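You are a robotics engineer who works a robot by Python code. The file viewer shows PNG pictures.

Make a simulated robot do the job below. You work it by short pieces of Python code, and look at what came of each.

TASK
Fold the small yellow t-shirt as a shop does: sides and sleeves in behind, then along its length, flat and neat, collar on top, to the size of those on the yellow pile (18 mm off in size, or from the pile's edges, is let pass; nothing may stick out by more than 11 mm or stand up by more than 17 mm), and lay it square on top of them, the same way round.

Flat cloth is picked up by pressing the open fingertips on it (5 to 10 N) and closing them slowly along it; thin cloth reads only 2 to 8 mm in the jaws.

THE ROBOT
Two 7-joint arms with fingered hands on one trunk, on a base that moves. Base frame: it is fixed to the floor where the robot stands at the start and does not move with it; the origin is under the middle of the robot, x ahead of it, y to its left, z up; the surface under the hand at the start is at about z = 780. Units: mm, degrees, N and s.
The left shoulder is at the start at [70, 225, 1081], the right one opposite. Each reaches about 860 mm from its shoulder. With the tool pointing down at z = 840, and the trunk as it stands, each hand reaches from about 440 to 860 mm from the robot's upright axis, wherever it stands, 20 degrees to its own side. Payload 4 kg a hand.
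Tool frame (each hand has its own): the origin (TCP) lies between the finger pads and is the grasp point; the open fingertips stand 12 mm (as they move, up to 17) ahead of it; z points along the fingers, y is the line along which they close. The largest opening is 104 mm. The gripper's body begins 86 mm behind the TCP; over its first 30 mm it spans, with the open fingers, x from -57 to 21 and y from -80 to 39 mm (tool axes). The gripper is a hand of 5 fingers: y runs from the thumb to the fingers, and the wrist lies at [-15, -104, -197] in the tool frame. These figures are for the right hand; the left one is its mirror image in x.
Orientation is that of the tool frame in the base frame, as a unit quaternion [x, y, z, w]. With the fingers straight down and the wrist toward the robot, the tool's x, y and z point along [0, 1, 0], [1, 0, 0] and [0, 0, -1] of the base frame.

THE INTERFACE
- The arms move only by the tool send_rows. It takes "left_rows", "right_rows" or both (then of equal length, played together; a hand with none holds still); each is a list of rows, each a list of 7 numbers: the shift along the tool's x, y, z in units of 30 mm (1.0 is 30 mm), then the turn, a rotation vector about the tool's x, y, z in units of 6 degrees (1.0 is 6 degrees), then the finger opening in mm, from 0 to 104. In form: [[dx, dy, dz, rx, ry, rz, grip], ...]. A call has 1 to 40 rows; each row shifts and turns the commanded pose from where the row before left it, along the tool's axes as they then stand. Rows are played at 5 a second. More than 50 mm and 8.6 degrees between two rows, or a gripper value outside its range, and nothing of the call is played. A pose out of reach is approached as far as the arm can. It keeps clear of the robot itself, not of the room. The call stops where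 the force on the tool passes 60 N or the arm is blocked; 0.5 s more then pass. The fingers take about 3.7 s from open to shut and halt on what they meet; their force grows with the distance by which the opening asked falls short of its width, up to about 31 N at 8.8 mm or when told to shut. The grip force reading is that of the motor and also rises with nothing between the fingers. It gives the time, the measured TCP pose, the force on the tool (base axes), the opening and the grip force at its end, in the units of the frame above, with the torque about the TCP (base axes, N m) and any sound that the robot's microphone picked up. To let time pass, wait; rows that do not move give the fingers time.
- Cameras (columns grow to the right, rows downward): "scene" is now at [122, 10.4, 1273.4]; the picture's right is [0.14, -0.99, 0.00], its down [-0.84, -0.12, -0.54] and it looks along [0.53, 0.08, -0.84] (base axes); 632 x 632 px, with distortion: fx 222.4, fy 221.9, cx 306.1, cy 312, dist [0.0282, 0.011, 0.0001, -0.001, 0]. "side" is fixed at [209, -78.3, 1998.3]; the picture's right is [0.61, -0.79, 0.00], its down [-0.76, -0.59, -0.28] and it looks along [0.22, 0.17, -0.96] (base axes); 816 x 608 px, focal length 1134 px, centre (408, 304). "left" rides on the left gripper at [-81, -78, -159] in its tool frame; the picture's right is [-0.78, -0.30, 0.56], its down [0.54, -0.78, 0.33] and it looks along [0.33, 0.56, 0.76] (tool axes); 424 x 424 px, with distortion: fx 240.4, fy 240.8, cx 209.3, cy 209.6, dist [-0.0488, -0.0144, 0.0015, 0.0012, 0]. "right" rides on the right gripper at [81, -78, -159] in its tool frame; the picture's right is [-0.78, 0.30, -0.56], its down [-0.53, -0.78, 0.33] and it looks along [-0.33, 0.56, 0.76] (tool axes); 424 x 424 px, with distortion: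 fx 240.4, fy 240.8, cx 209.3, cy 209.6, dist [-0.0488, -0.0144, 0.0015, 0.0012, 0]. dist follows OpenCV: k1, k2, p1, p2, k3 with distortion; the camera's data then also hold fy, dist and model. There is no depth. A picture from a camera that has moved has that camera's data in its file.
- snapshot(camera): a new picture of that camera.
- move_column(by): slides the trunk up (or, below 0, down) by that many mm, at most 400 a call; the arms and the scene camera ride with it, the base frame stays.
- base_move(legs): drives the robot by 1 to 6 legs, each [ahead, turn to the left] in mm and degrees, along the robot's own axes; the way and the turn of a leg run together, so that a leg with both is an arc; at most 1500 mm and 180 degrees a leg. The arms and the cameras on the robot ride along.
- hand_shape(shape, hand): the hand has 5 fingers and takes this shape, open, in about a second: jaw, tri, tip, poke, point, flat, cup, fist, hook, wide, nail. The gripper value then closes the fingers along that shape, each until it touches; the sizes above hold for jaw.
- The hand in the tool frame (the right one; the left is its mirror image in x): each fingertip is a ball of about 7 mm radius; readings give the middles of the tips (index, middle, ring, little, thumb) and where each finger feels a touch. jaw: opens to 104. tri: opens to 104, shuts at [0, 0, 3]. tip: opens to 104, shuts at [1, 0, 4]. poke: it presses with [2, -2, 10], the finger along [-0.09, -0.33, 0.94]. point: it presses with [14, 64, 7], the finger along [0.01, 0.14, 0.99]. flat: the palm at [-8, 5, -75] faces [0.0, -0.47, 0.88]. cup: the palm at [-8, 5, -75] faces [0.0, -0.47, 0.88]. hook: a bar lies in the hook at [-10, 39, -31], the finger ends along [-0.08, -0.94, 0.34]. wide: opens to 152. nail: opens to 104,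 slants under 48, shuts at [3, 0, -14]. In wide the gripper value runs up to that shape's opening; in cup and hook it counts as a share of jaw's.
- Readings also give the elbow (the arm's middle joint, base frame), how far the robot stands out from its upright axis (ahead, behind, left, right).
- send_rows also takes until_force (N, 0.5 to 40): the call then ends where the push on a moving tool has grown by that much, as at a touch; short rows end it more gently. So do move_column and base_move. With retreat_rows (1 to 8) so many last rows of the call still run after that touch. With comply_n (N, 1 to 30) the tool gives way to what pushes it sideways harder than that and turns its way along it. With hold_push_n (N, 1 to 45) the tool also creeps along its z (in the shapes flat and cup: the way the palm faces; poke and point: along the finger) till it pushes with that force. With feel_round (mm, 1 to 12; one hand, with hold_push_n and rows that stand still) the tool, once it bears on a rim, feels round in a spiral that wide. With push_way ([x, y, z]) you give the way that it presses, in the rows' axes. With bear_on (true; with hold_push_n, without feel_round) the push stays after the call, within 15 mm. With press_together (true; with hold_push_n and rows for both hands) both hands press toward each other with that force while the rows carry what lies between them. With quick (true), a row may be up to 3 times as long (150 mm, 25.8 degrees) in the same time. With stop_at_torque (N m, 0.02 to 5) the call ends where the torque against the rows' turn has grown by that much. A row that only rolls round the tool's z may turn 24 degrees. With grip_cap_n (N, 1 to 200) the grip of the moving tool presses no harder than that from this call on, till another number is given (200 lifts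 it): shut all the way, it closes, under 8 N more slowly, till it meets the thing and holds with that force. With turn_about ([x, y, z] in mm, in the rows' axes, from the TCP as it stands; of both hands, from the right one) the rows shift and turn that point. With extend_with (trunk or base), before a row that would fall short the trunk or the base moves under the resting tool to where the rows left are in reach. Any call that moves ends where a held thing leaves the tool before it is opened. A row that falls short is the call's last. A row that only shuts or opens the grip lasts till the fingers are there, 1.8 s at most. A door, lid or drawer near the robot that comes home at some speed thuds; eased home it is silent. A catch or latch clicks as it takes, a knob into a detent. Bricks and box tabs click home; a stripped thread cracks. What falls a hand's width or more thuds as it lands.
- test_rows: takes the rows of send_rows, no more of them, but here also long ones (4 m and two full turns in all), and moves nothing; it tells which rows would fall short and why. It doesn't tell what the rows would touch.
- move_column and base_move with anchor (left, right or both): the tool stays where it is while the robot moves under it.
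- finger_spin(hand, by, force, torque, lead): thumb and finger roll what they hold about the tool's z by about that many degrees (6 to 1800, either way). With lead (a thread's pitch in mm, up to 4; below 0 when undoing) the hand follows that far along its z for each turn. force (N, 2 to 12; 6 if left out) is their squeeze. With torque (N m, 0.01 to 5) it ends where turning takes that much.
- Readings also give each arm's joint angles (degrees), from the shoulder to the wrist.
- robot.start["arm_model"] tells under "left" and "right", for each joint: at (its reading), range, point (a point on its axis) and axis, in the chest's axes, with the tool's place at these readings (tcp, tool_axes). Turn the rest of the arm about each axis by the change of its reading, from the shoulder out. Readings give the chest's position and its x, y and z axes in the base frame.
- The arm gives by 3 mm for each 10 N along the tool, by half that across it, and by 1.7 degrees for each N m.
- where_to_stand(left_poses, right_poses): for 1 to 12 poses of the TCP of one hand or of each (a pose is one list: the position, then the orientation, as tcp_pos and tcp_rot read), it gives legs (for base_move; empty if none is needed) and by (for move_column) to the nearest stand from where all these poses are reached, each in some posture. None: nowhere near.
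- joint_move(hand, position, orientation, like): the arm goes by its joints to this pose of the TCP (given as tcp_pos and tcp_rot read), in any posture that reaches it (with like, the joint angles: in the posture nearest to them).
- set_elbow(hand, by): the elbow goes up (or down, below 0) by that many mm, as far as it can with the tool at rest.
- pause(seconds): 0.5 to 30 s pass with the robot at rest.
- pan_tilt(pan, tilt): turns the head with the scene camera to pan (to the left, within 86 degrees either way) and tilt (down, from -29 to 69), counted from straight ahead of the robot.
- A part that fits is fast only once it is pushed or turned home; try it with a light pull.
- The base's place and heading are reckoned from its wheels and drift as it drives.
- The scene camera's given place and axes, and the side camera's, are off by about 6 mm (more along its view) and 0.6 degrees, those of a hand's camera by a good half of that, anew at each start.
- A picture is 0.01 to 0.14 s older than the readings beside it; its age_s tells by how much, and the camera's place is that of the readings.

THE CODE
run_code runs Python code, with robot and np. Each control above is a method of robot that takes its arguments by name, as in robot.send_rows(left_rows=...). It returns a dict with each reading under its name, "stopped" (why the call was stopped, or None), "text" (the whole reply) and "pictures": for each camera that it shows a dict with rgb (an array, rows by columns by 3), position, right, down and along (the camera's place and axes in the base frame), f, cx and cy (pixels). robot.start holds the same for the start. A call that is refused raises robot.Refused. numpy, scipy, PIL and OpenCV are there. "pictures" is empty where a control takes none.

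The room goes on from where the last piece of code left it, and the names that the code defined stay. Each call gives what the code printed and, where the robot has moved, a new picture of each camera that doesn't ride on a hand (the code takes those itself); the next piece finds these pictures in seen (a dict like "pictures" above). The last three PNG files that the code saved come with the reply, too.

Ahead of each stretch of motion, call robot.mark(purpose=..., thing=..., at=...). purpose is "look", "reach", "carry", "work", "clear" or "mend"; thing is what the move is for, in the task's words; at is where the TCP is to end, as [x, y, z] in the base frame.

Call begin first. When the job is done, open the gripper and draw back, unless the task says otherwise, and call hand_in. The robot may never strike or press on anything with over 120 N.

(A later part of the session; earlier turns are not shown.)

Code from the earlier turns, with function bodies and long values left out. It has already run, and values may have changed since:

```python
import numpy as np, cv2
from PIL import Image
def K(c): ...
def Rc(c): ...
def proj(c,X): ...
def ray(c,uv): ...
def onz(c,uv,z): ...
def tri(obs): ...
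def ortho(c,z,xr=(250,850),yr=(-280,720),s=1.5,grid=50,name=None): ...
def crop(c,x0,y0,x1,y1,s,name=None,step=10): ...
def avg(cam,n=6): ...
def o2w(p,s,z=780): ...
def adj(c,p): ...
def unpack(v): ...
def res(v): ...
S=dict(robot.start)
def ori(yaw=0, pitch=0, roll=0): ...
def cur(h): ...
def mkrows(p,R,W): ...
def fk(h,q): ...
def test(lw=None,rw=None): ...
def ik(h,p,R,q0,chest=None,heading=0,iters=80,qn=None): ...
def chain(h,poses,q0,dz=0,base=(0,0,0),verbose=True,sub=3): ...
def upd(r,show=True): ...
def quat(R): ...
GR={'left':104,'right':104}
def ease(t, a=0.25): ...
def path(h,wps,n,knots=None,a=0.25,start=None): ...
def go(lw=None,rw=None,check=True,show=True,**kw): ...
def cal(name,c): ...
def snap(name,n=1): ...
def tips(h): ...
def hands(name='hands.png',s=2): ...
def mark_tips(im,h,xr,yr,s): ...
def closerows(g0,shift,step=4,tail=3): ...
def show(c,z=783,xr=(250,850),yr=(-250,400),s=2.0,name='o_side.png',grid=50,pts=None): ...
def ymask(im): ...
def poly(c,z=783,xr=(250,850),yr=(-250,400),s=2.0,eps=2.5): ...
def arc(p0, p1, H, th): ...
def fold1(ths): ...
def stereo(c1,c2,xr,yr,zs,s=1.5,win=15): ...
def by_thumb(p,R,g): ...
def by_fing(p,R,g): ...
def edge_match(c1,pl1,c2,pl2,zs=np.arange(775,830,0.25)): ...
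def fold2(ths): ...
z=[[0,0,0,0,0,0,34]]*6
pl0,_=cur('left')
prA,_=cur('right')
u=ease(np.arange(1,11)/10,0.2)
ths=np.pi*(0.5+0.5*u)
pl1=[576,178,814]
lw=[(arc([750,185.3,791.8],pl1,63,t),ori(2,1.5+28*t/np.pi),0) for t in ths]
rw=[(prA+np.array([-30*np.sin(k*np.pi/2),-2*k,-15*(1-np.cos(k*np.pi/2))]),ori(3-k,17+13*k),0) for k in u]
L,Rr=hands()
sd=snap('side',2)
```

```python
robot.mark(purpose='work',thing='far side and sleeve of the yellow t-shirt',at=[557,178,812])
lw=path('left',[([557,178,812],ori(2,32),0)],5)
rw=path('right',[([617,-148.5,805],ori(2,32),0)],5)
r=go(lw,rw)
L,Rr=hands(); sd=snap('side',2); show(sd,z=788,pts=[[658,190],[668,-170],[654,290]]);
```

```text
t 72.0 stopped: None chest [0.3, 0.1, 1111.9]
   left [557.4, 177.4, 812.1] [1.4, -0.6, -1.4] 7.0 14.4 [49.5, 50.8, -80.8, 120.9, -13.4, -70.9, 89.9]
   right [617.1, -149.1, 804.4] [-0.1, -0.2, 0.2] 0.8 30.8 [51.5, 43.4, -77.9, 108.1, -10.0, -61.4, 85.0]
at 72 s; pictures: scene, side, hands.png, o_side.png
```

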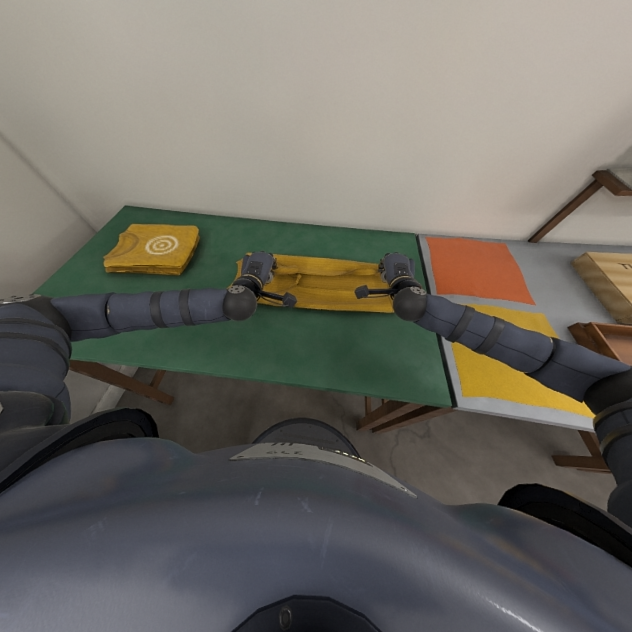

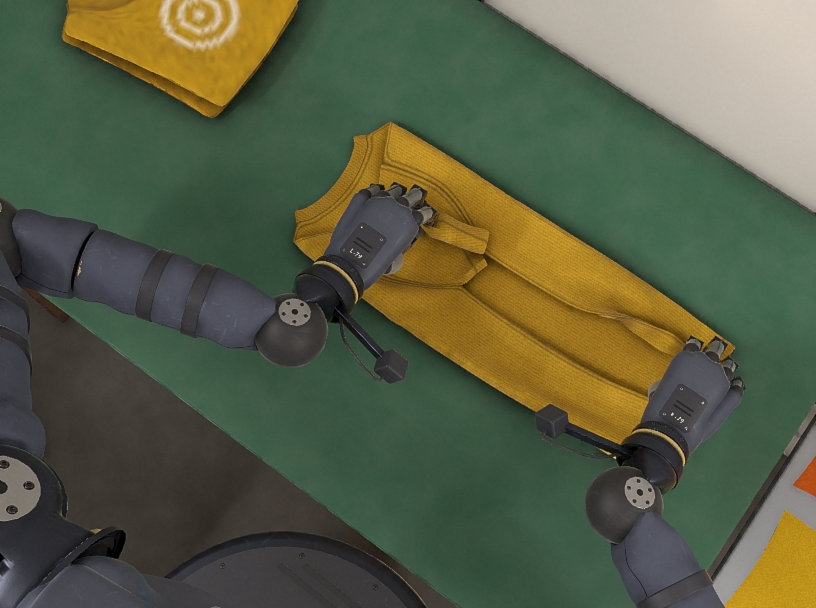

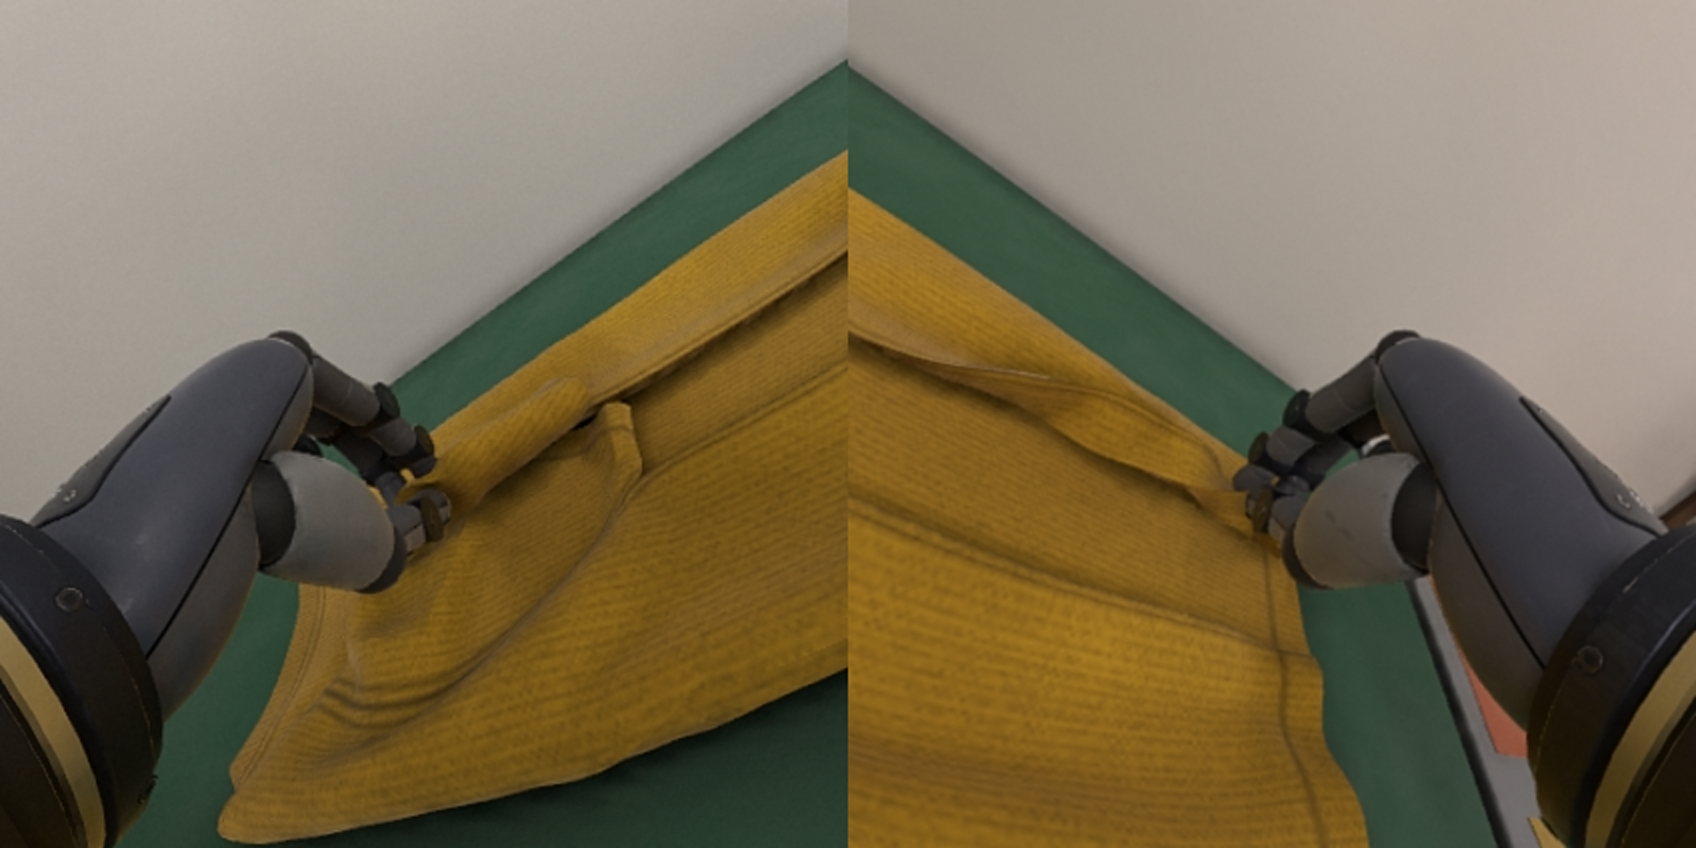

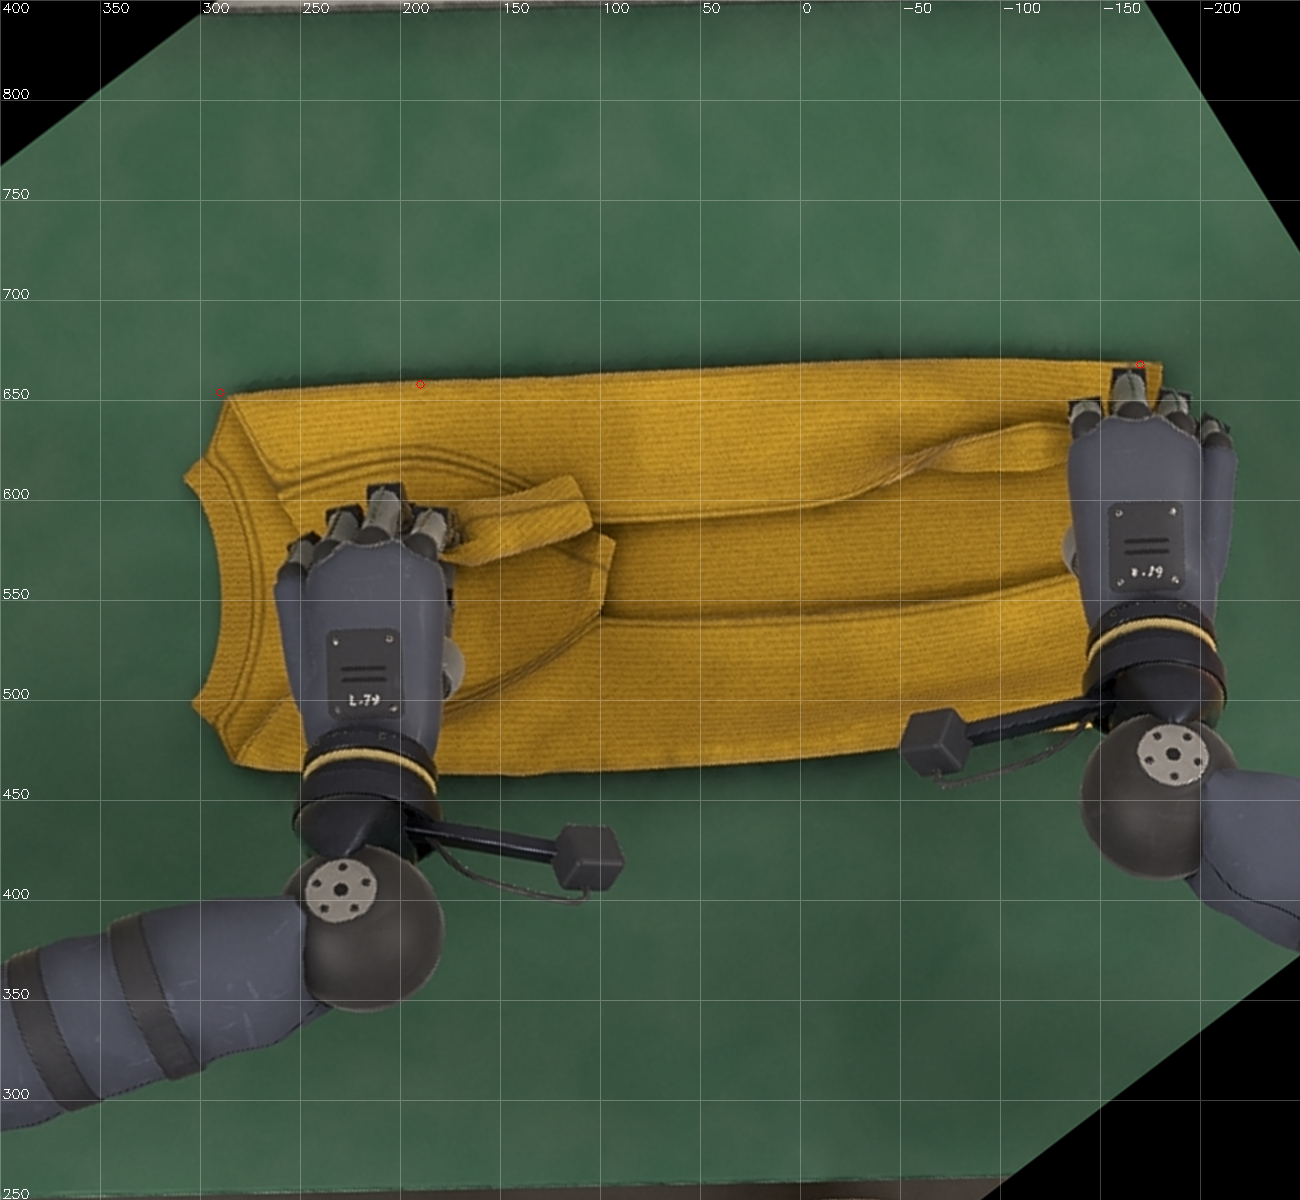

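```python
robot.mark(purpose='clear',thing='far side and sleeve of the yellow t-shirt',at=[555,178,826])
lw=path('left',[([556,177,819],ori(2,26),24),([560,176,830],ori(2,12),38)],9,knots=[0,.6,1],a=0)
rw=path('right',[([615,-148.5,812],ori(2,26),24),([617,-148.5,824],ori(2,12),38)],9,knots=[0,.6,1],a=0)
r=go(lw,rw)
L,Rr=hands(); sd=snap('side',3); show(sd,z=790)
Image.fromarray(np.hstack([crop(L,170,160,350,340,4,step=20),crop(Rr,70,160,250,340,4,step=20)])).save('p1.png')
print(tips('left').round(1),tips('right').round(1))
```

```text
t 74.3 stopped: None chest [0.3, 0.0, 1111.4]
   left [559.5, 176.0, 830.4] [0.4, -0.9, 0.7] 36.7 0.1 [60.5, 49.3, -75.8, 118.0, 22.7, -74.1, 74.1]
   right [617.4, -147.9, 824.4] [0.8, 0.3, -0.2] 35.6 0.1 [63.9, 41.5, -76.9, 104.4, 25.6, -66.9, 68.2]
[[585.3 170.4 832.1]
 [585.4 188.4 831.8]
 [585.2 205.4 835.3]
 [582.7 219.  848.2]
 [533.  174.6 822. ]] [[ 642.8 -140.8  826. ]
 [ 644.2 -157.6  826.4]
 [ 644.7 -174.9  830.2]
 [ 643.6 -189.5  842.7]
 [ 591.7 -149.2  815.4]]
at 74 s; pictures: scene, side, hands.png, o_side.png, p1.png
```

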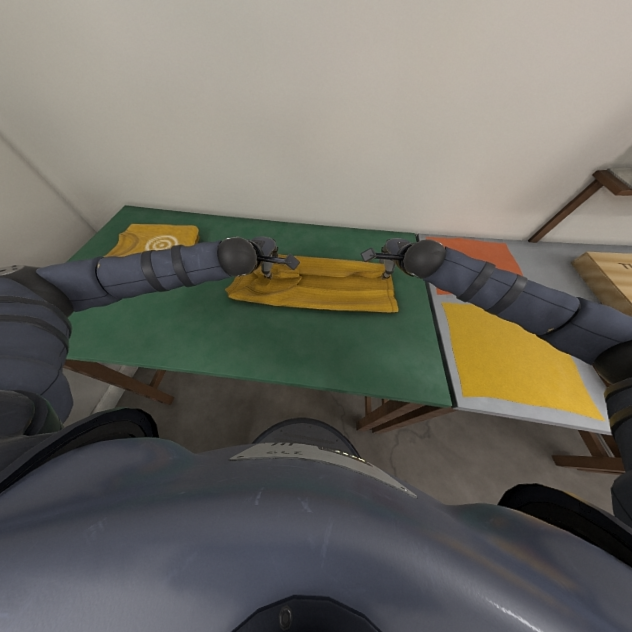

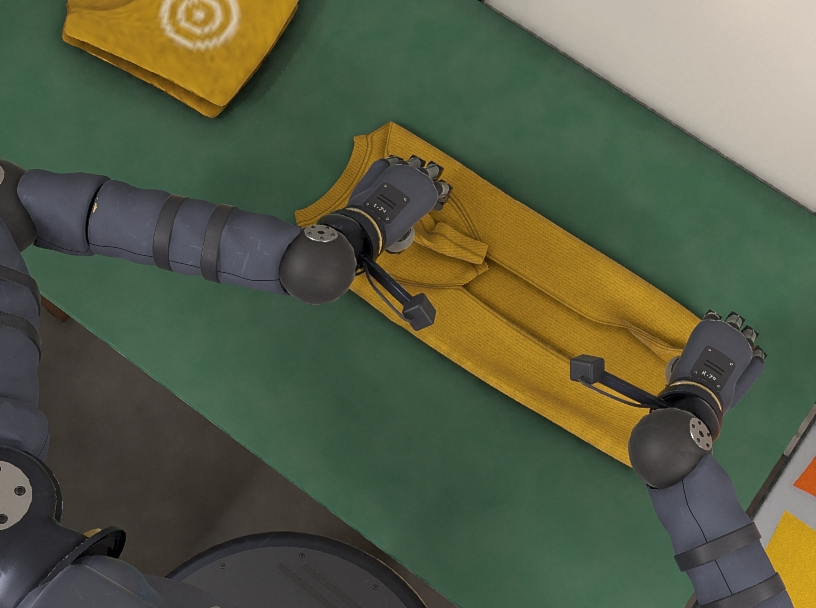

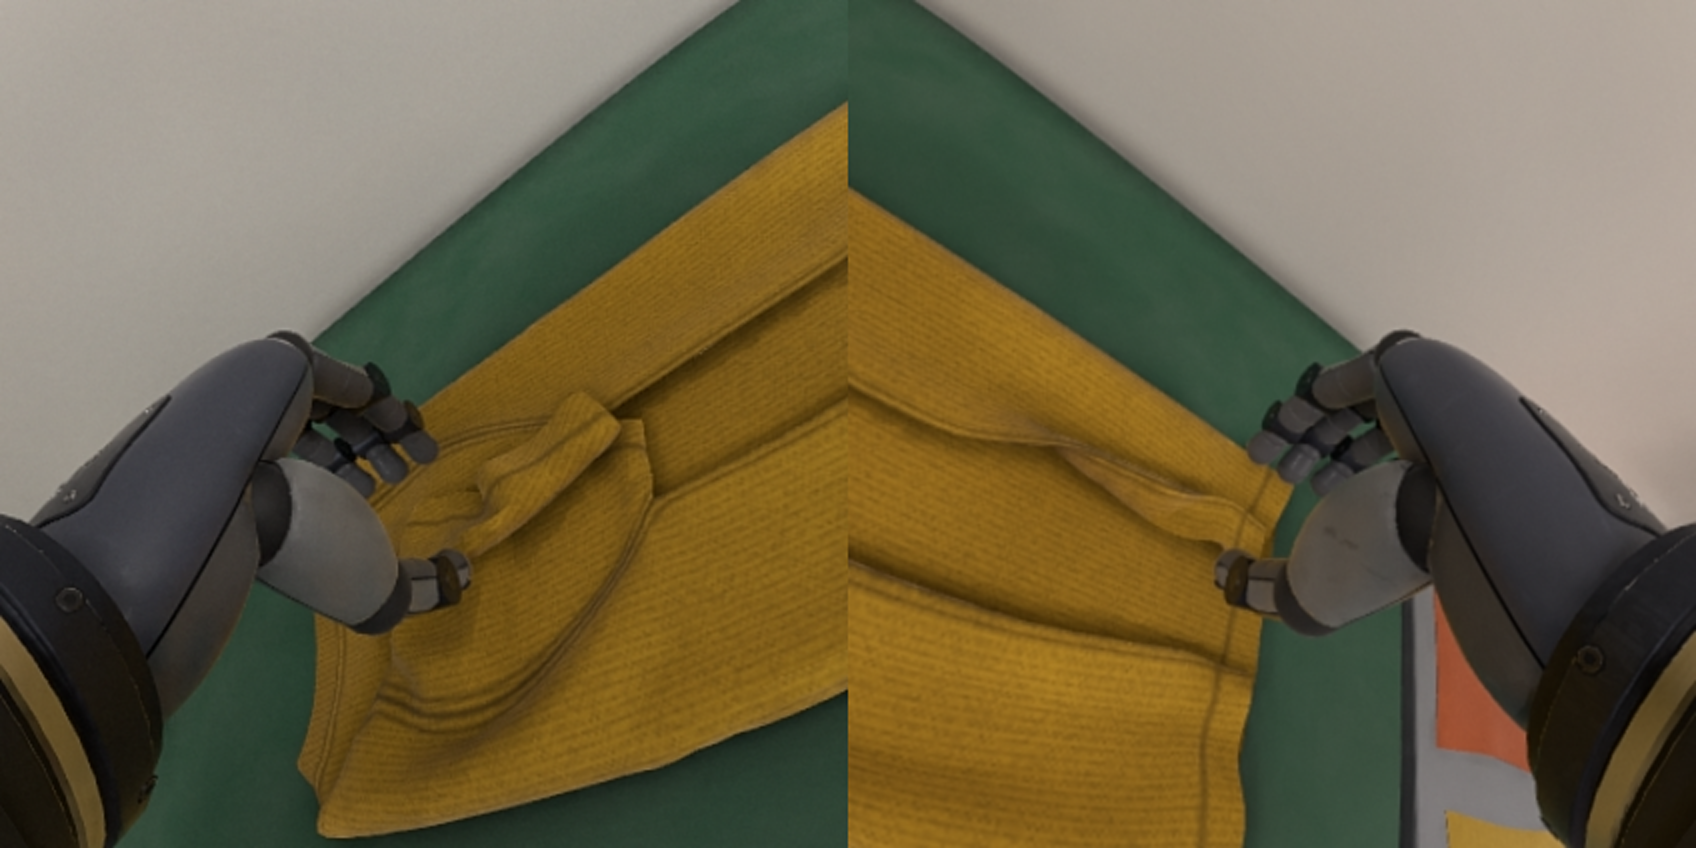

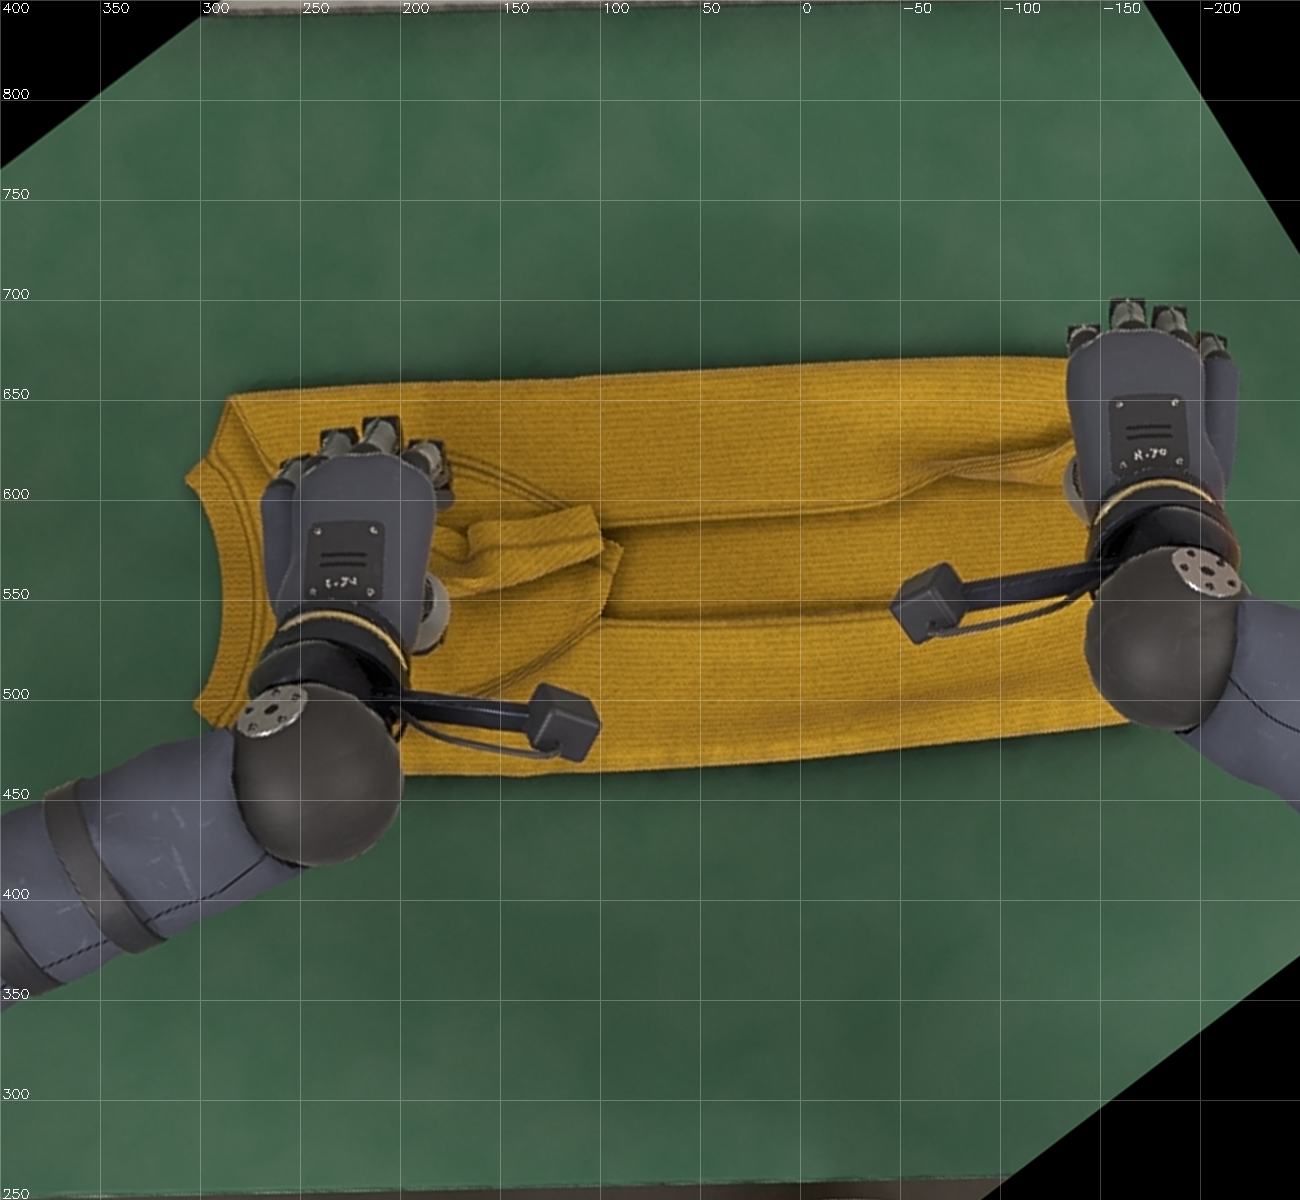

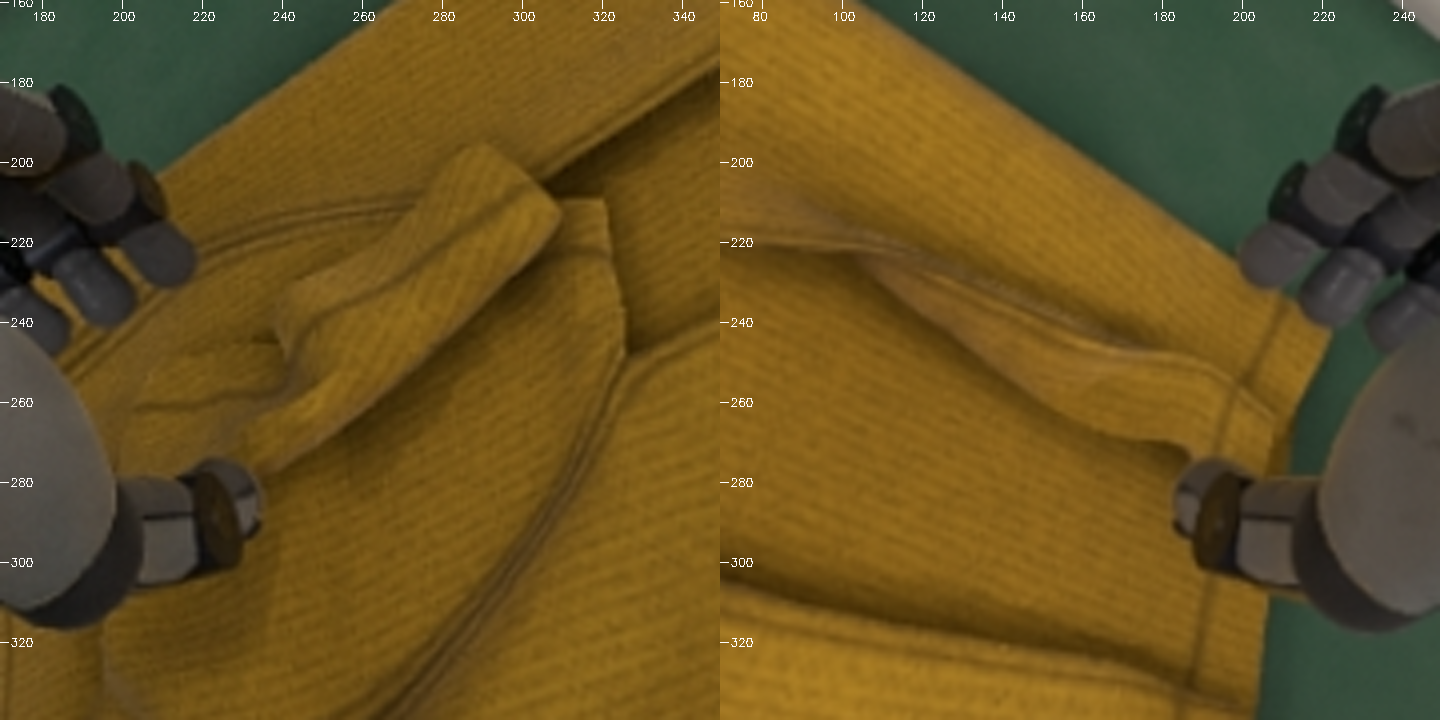

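```python
sd=snap('side',6)
Image.fromarray(np.hstack([crop(sd,390,170,530,310,5,step=20),crop(sd,570,270,710,410,5,step=20)])).save('p1.png')
def zmap(c1,c2,xr,yr,zs=np.arange(778,830,1.),dy=12,dx=8,thr=0.55,win=12):
    Z,Q=stereo(c1,c2,xr,yr,zs,s=2,win=win)
    print('  y',' '.join('%4d'%int(yr[1]-j/2) for j in range(10,Z.shape[1],dy*2)))
    for i in range(10,Z.shape[0],dx*2): print(int(xr[1]-i/2),' '.join('%4d'%int(Z[i,j]-780) if Q[i,j]>thr else '   .' for j in range(10,Z.shape[1],dy*2)))
zmap(L,sd,(470,660),(40,190))
zmap(Rr,sd,(490,680),(-140,0))
print(tri([(L,(290,195)),(sd,(488.5,243))]),tri([(L,(310,212)),(sd,(481,265))]))
```

```text
y  185  173  161  149  137  125  113  101   89   77   65   53   41
655    .   14   14   14   15   15   15    .    .    .   21   21   21
647    .    .    .    .    .    .    .   19   17    .   16    .    .
639    .   15    .    .    .    .   17   16   14   13   13   13   13
631    .    .    .   13   13   14   14   13   12   12   11   11   11
623    .    4   14   12   12   11   12   11   11   11   11   10   11
615    .   15   14   14   13   11   11   11   11   10   10   11    .
607    .    .   15   15   14   13    .    .   11   11    .    .    .
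599    .    .    .    .   23    .    .    .   13   14   14   14   14
591    .    .    .    .    .   23   28   27   15   15   15   15   15
583    .   20   20   27   24   24   27   25   15   14   15   14   14
575    .   21    .   30   27   26   26   22   11    6    6    6    6
567    .   24    .   30   28   26   16   15   13    7    7    7    .
559   10    .    .   31   20   17   13   14    7    7    7    7    .
551    .    .   33   19   20   12   13   15    9    8    9    .    .
543    .    .   24    .   12   12   14   17   18   20   20   18   18
535    .    .    .   13   13   14   16   18   19   21   21   22   22
527    .    .    .    .   15   15   18   20   20   20   21   23    .
519    .    .    .   17   16   18   23   22   20   41    .    .    .
511    .    .   18   17   19   28   30   26    .    .    .    .    .
503   14   31    .    .    .    .    .    .    .    .    .    .    .
495    .    .    .    .    .    .    .    .    .    .    .    .    .
487    .    .    .    .    .    .    .    .    .    .    .    .    .
479    .    .    .    .    .    .    .    .    .    .    .    .    .
471    .    .    .    .   -2    .    .    .    .    .    .    .    .
  y   -5  -17  -29  -41  -53  -65  -77  -89 -101 -113 -125 -137
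675   10   10   10    9    8    8    7    7    7    7    8    .
667    9    9    9    8    8    8    7    7    7    7    7    .
659    .    .    .    .    .    .    .    .    .    .    .    .
651   14   14   14   13   13   13    .    .   12    .    .    .
643   10    9    9    9    7    6    .    7    .    .    .    .
635    6    6    6    3    3    4    4    .    6    .    6    .
627    4    3    2    2    1    2   39    1    .   16   15    .
619   23    2    1    2    .   46    .    .   18   18   15    .
611    3    3    2    4    8   12    4    3    1    0    1    .
603    1    1    2    4    7   10    .    .    .    .    .    .
595    .    0    0    3    8    .    .    .    .    .    .    .
587    .    .    .    .   10    .    .    .    .    .    .    .
579    .    .    .    .    .    .    .    .    .    .    .    .
571    .    .    .    .    .    .    .    .    .   18   17    7
563    .    .    .    .    .    .    .    .    .   26   30    .
555    .    .    .    .    .    .    .    .    .    .    .    .
547    .    .    .    .    .    .    .    .    .    .    .    .
539    .    .    .    .    .    .    .   15    .    .    .    .
531    .    .    .    .    .    .    .    .    .    .    .    0
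523    .    .    .    .    .    .    .   18   16   15   16   16
515    .    .    .    .    .    .   17   16   16   15    .   17
507    .    .    .    .    .    .    .   16   16    .    .    .
499    .    .    .    .    .    .    .   23    .    .    .    .
491    .    .    .    .    .    .    .   23    .    .    .    .
(array([596.21816884, 103.56543061, 802.48387992]), [array([-0.5,  0.2]), array([0.3, 0.3])]) (array([570.84777638,  95.91912134, 801.62461596]), [array([ 0.6, -0.1]), array([-0.2, -0.3])])
at 74 s; pictures: p1.png
```

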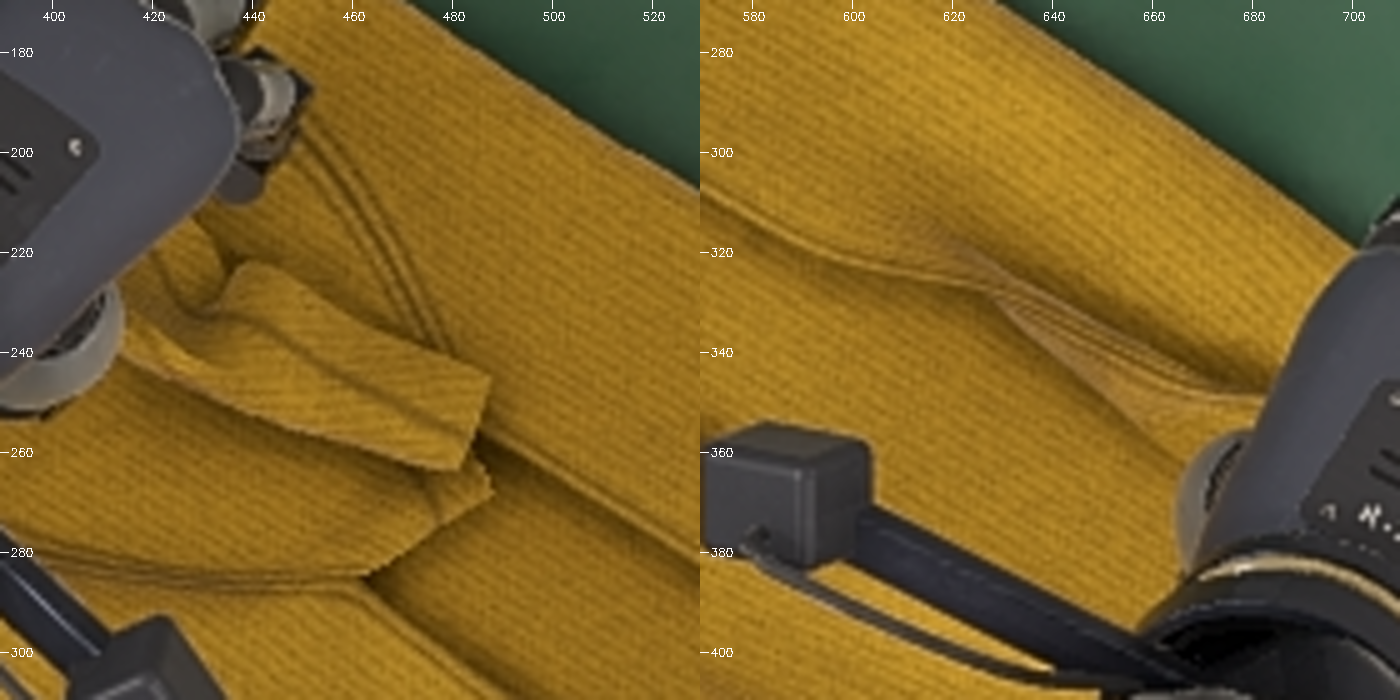

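```python
robot.mark(purpose='work',thing='cuff and hem edge of the yellow t-shirt',at=[490,135,840])
kn=[0,.2,.34,.48,.64,.82,1]
lw=path('left',[by_fing([606,156,816],ori(10,-10),44),by_fing([610,149,799],ori(12,-20),45),by_fing([586,144,799],ori(12,-20),45),by_fing([558,139,804],ori(12,-20),45),by_fing([527,134,808],ori(12,-20),45),by_fing([512,128,840],ori(5,-14),45)],24,knots=kn,a=0.1)
rw=path('right',[by_fing([641,-144,812],ori(2,-10),44),by_fing([638,-140,797],ori(2,-20),45),by_fing([623,-140,796],ori(2,-20),45),by_fing([608,-140,797],ori(2,-20),45),by_fing([593,-140,799],ori(2,-20),45),by_fing([583,-145,835],ori(8,-14),45)],24,knots=kn,a=0.1)
r=go(lw,rw)
L,Rr=hands(); sd=snap('side',3); show(sd,z=788);
```

```text
t 79.6 stopped: None chest [0.3, 0.0, 1112.1]
   left [484.1, 125.8, 850.6] [0.1, 0.1, -1.5] 43.5 0.0 [67.3, 39.8, -71.5, 116.2, 53.5, -94.6, 74.2]
   right [555.0, -149.1, 845.9] [-0.3, 0.6, -0.8] 44.0 0.0 [71.3, 40.0, -73.7, 100.6, 59.1, -81.6, 50.4]
at 80 s; pictures: scene, side, hands.png, o_side.png
```

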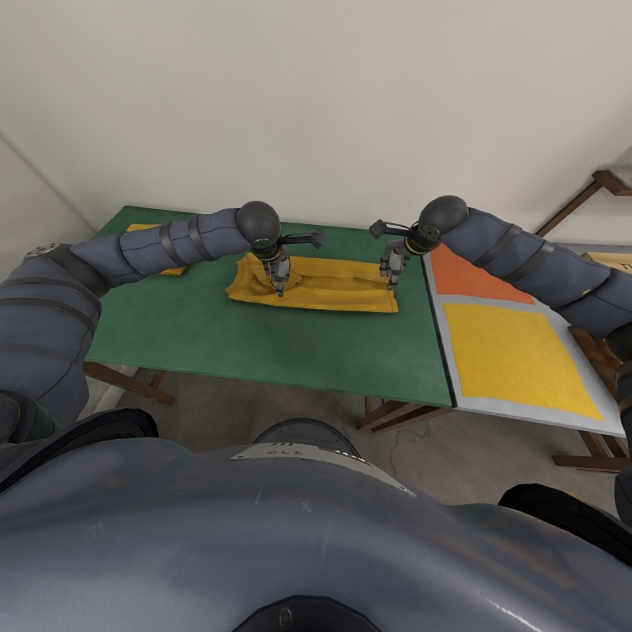

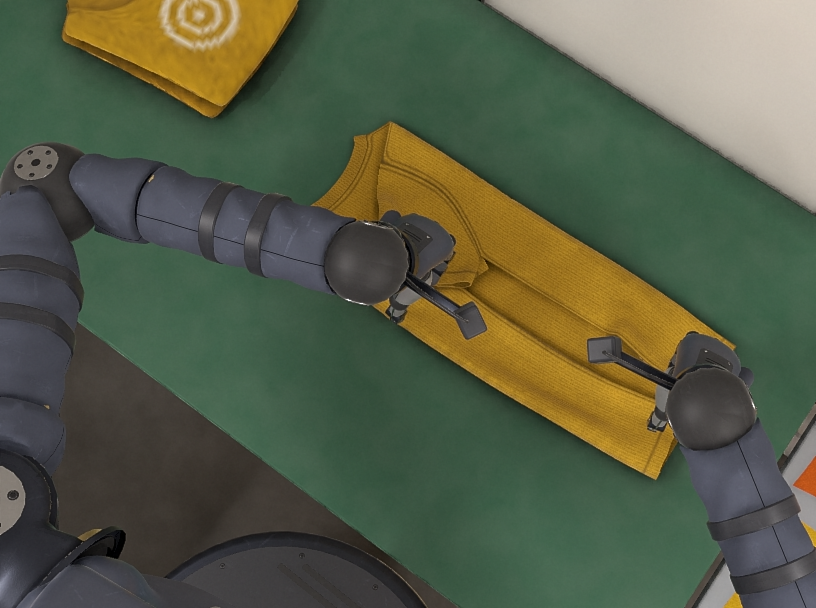

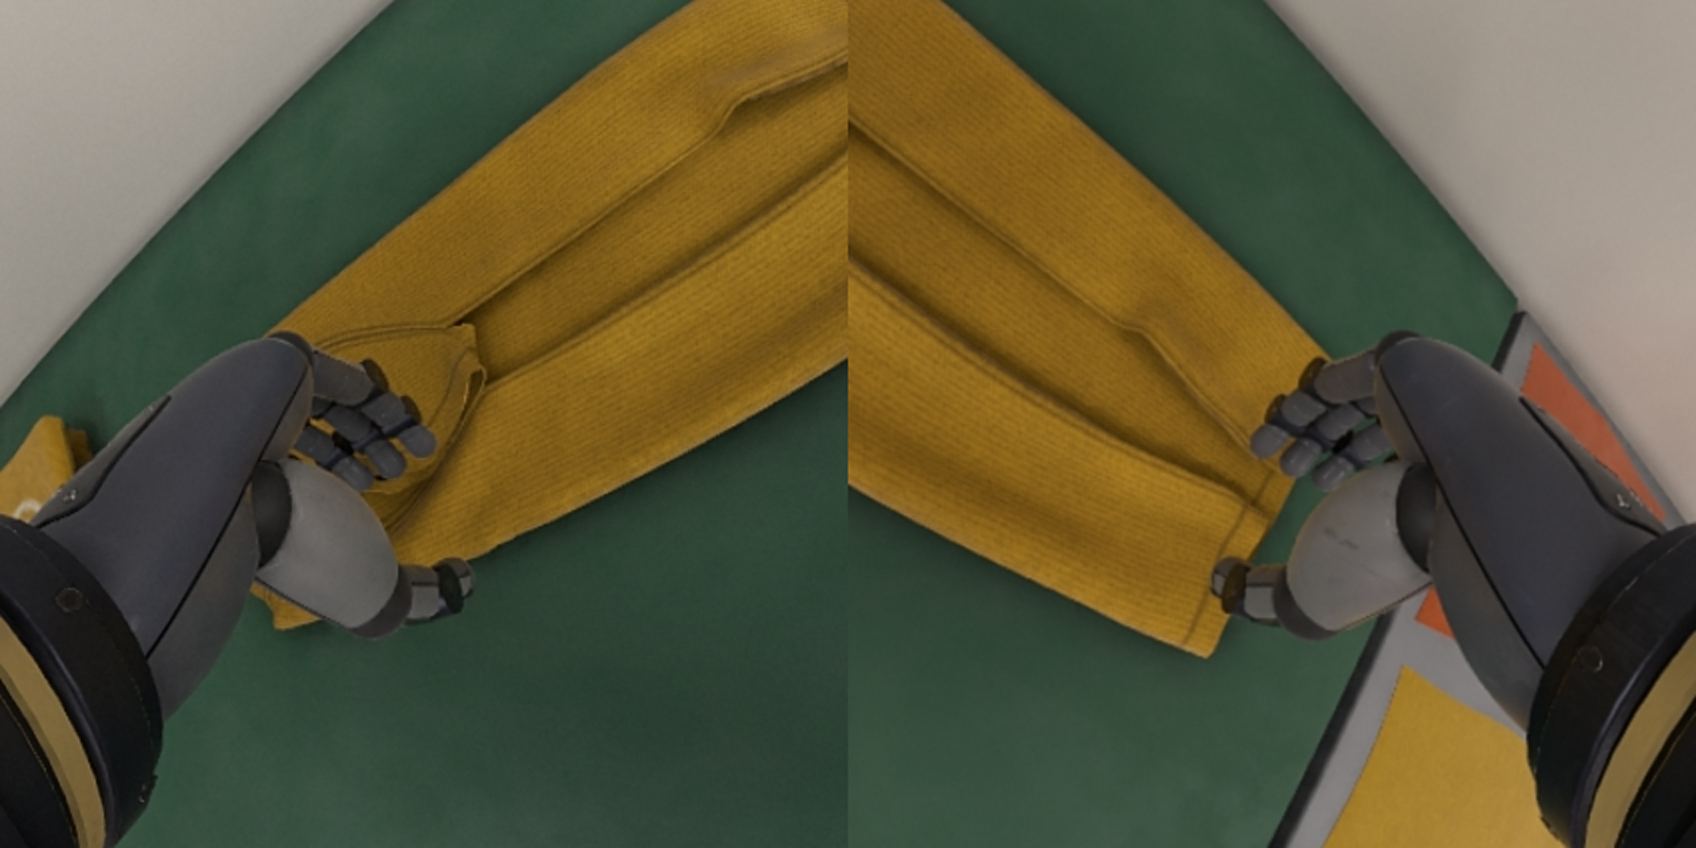

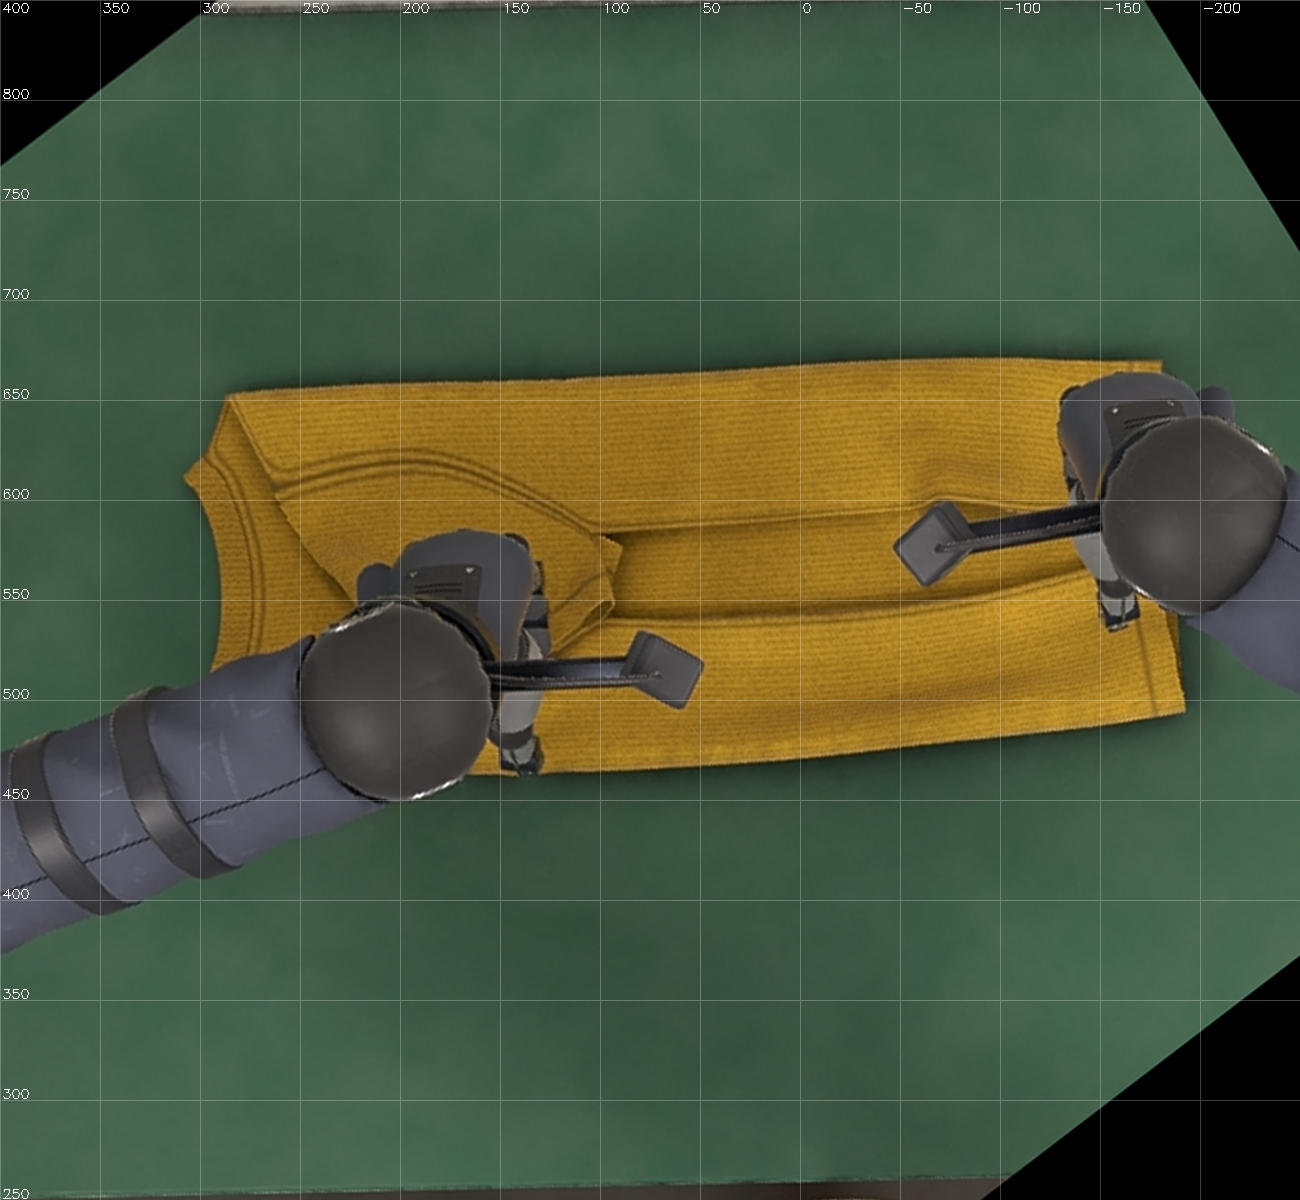

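```python
qL=S['left_joint angles'];qR=S['right_joint angles']
def summ(h,poses,q0,dz,base):
    o=chain(h,poses,q0,dz,base,verbose=False,sub=3); return [(round(e),round(er),int(q[1]),int(q[3])) for q,e,er,_ in o[1:]]
for hd in (-8,0,8,16,24):
  print('heading',hd)
  for nm,xl,xr_ in (('L far',645,505),('L near',505,645)):
    l=summ('left',[([520,100,880],ori(-30)),([xl,-160,795],ori(-88)),([xl-8,55,950],ori(-88,10)),([xl-16,265,815],ori(-88,25))],qL,-20,(0,0,hd))
    r_=summ('right',[([560,-150,880],ori(30)),([xr_,-160,795],ori(92)),([xr_-8,55,950],ori(92,-10)),([xr_-16,265,815],ori(92,-20))],qR,-20,(0,0,hd))
    print('  ',nm,'L',l,'R',r_)
```

```text
heading -8
   L far L [(0, 0, -1, 36), (0, 0, 34, 68), (0, 0, 49, 50)] R [(0, 0, 34, 87), (0, 0, 2, 74), (33, 13, -22, 55)]
   L near L [(0, 0, 14, 84), (0, 0, 51, 107), (0, 0, 75, 92)] R [(0, 0, 7, 28), (8, 3, -22, 8), (66, 25, -22, 39)]
heading 0
   L far L [(5, 2, -21, 7), (0, 0, 21, 56), (0, 0, 35, 37)] R [(0, 0, 47, 95), (0, 0, 13, 83), (12, 5, -22, 46)]
   L near L [(0, 0, 3, 75), (0, 0, 38, 99), (0, 0, 59, 86)] R [(0, 0, 25, 48), (0, 0, -6, 28), (43, 17, -22, 29)]
heading 8
   L far L [(20, 8, -22, 19), (0, 0, 6, 40), (2, 1, 14, 8)] R [(0, 0, 61, 102), (0, 0, 25, 92), (0, 0, -17, 46)]
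   L near L [(0, 0, -8, 64), (0, 0, 26, 91), (0, 0, 47, 79)] R [(0, 0, 40, 61), (0, 0, 11, 49), (26, 11, -22, 16)]
heading 16
   L far L [(40, 15, -22, 32), (2, 1, -15, 8), (13, 6, 5, 7)] R [(0, 0, 76, 108), (0, 0, 37, 100), (0, 0, -3, 60)]
   L near L [(0, 0, -20, 52), (0, 0, 15, 82), (0, 0, 35, 70)] R [(0, 0, 55, 71), (0, 0, 26, 63), (12, 5, -20, 7)]
heading 24
   L far L [(67, 22, -22, 43), (14, 6, -22, 8), (24, 11, -2, 7)] R [(0, 0, 90, 113), (0, 0, 50, 108), (0, 0, 9, 72)]
   L near L [(17, 6, -22, 56), (0, 0, 5, 72), (0, 0, 22, 59)] R [(0, 0, 70, 78), (0, 0, 40, 74), (0, 0, -9, 14)]
at 80 s; pictures: none, as the robot has not moved
```

```python
def tst(lw,rw):
    t=test(lw,rw)['text']; print('\n'.join(l for l in t.split('\n') if 'fingertips' not in l))
for yl,yr_,pr in ((-80,85,-20),(-80,75,-15),(-85,80,-10)):
    lw=[([560,20,870],ori(-35),32),([640,-155,835],ori(yl),32),([640,-157,795],ori(yl),32),([640,-100,890],ori(yl,5),0),([636,55,945],ori(yl,12),0),([630,190,895],ori(yl,20),0),([626,250,820],ori(yl,25),0)]
    rw=[([520,-166,860],ori(55),32),([512,-166,835],ori(90),32),([512,-166,795],ori(90),32),([497,-105,890],ori(90,-5),0),([490,50,945],ori((90+yr_)/2,pr/2),0),([484,185,895],ori(yr_,pr*.8),0),([480,245,820],ori(yr_,pr),0)]
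    print(yl,yr_,pr); tst(lw,rw)
```

```text
-80 85 -20
right hand would fall short: row 7 (row 7: the arm would meet the robot's body; short by 21.0 mm and 1.0 degrees; no clear posture reaches the last pose from here; with extend_with the robot looks for a place from which the rows are in reach)
-80 75 -15
every row is in reach
-85 80 -10
left hand would fall short: row 3 (row 3: the arm would meet the robot's body; short by 32.0 mm and 1.0 degrees; another posture of the arm reaches the last pose; with extend_with the robot looks for a place from which the rows are in reach)
at 80 s; pictures: scene, side
```

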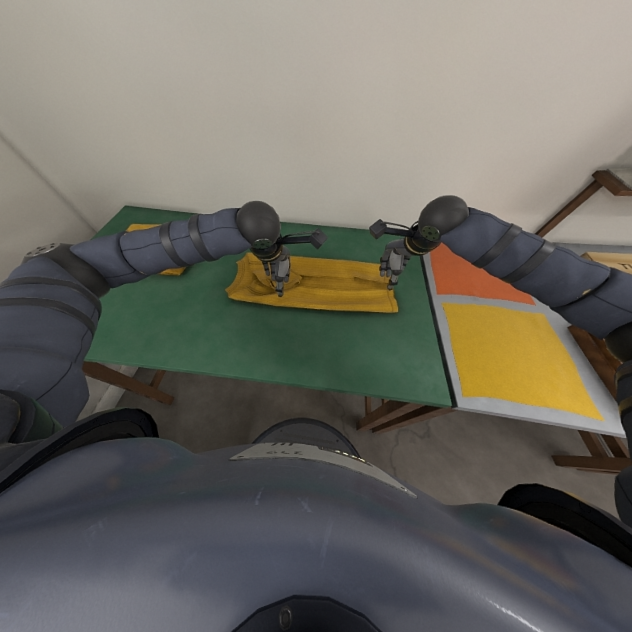

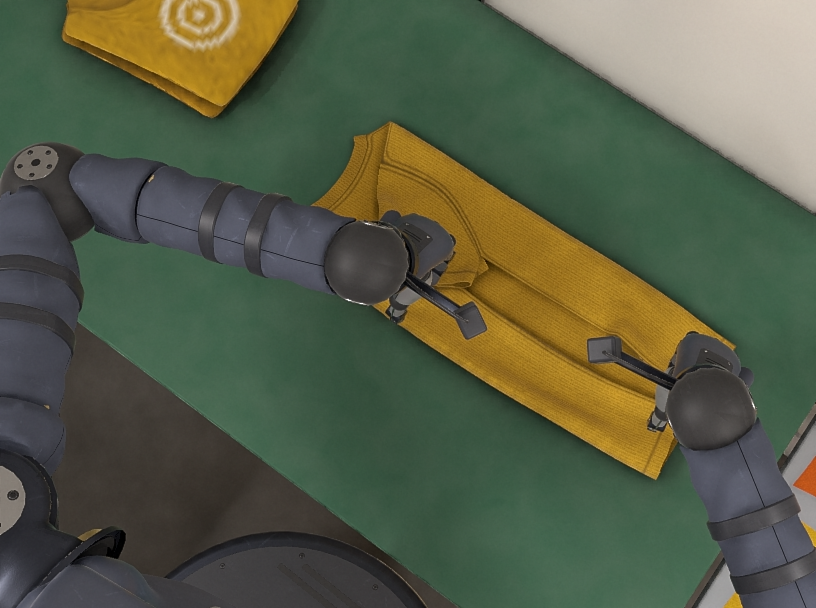

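```python
robot.mark(purpose='reach',thing='hem corners of the yellow t-shirt',at=[640,-157,822])
lw=path('left',[([560,10,872],ori(-35,-5),38),([628,-132,850],ori(-72),33),([640,-157,822],ori(-80),32)],20)
rw=path('right',[([522,-165,856],ori(58,-4),36),([511,-167,842],ori(88),33),([510,-167,822],ori(92),32)],20,knots=[0,.5,.8,1])
r=go(lw,rw)
L,Rr=hands(); sd=snap('side',3)
crop(Rr,130,140,350,340,5,'p1.png',step=20)
xr=(570,750);yr=(-250,-70);a=mark_tips(ortho(L,787,xr,yr,4,grid=20),'left',xr,yr,4)
xr=(440,620);yr=(-250,-70);b=mark_tips(ortho(Rr,790,xr,yr,4,grid=20),'right',xr,yr,4)
Image.fromarray(np.hstack([a,b])).save('o_h.png')
```

```text
t 84.1 stopped: None chest [0.4, -0.1, 1110.6]
   left [640.6, -156.1, 821.1] [-1.1, 0.0, 0.3] 33.5 0.1 [78.8, -16.2, -79.0, 20.2, 101.6, -59.7, -52.8]
   right [509.6, -167.3, 822.5] [0.5, -0.2, -0.7] 33.2 0.0 [63.8, 48.6, -68.6, 93.1, 103.0, -69.5, -55.9]
at 84 s; pictures: scene, side, hands.png, p1.png, o_h.png
```

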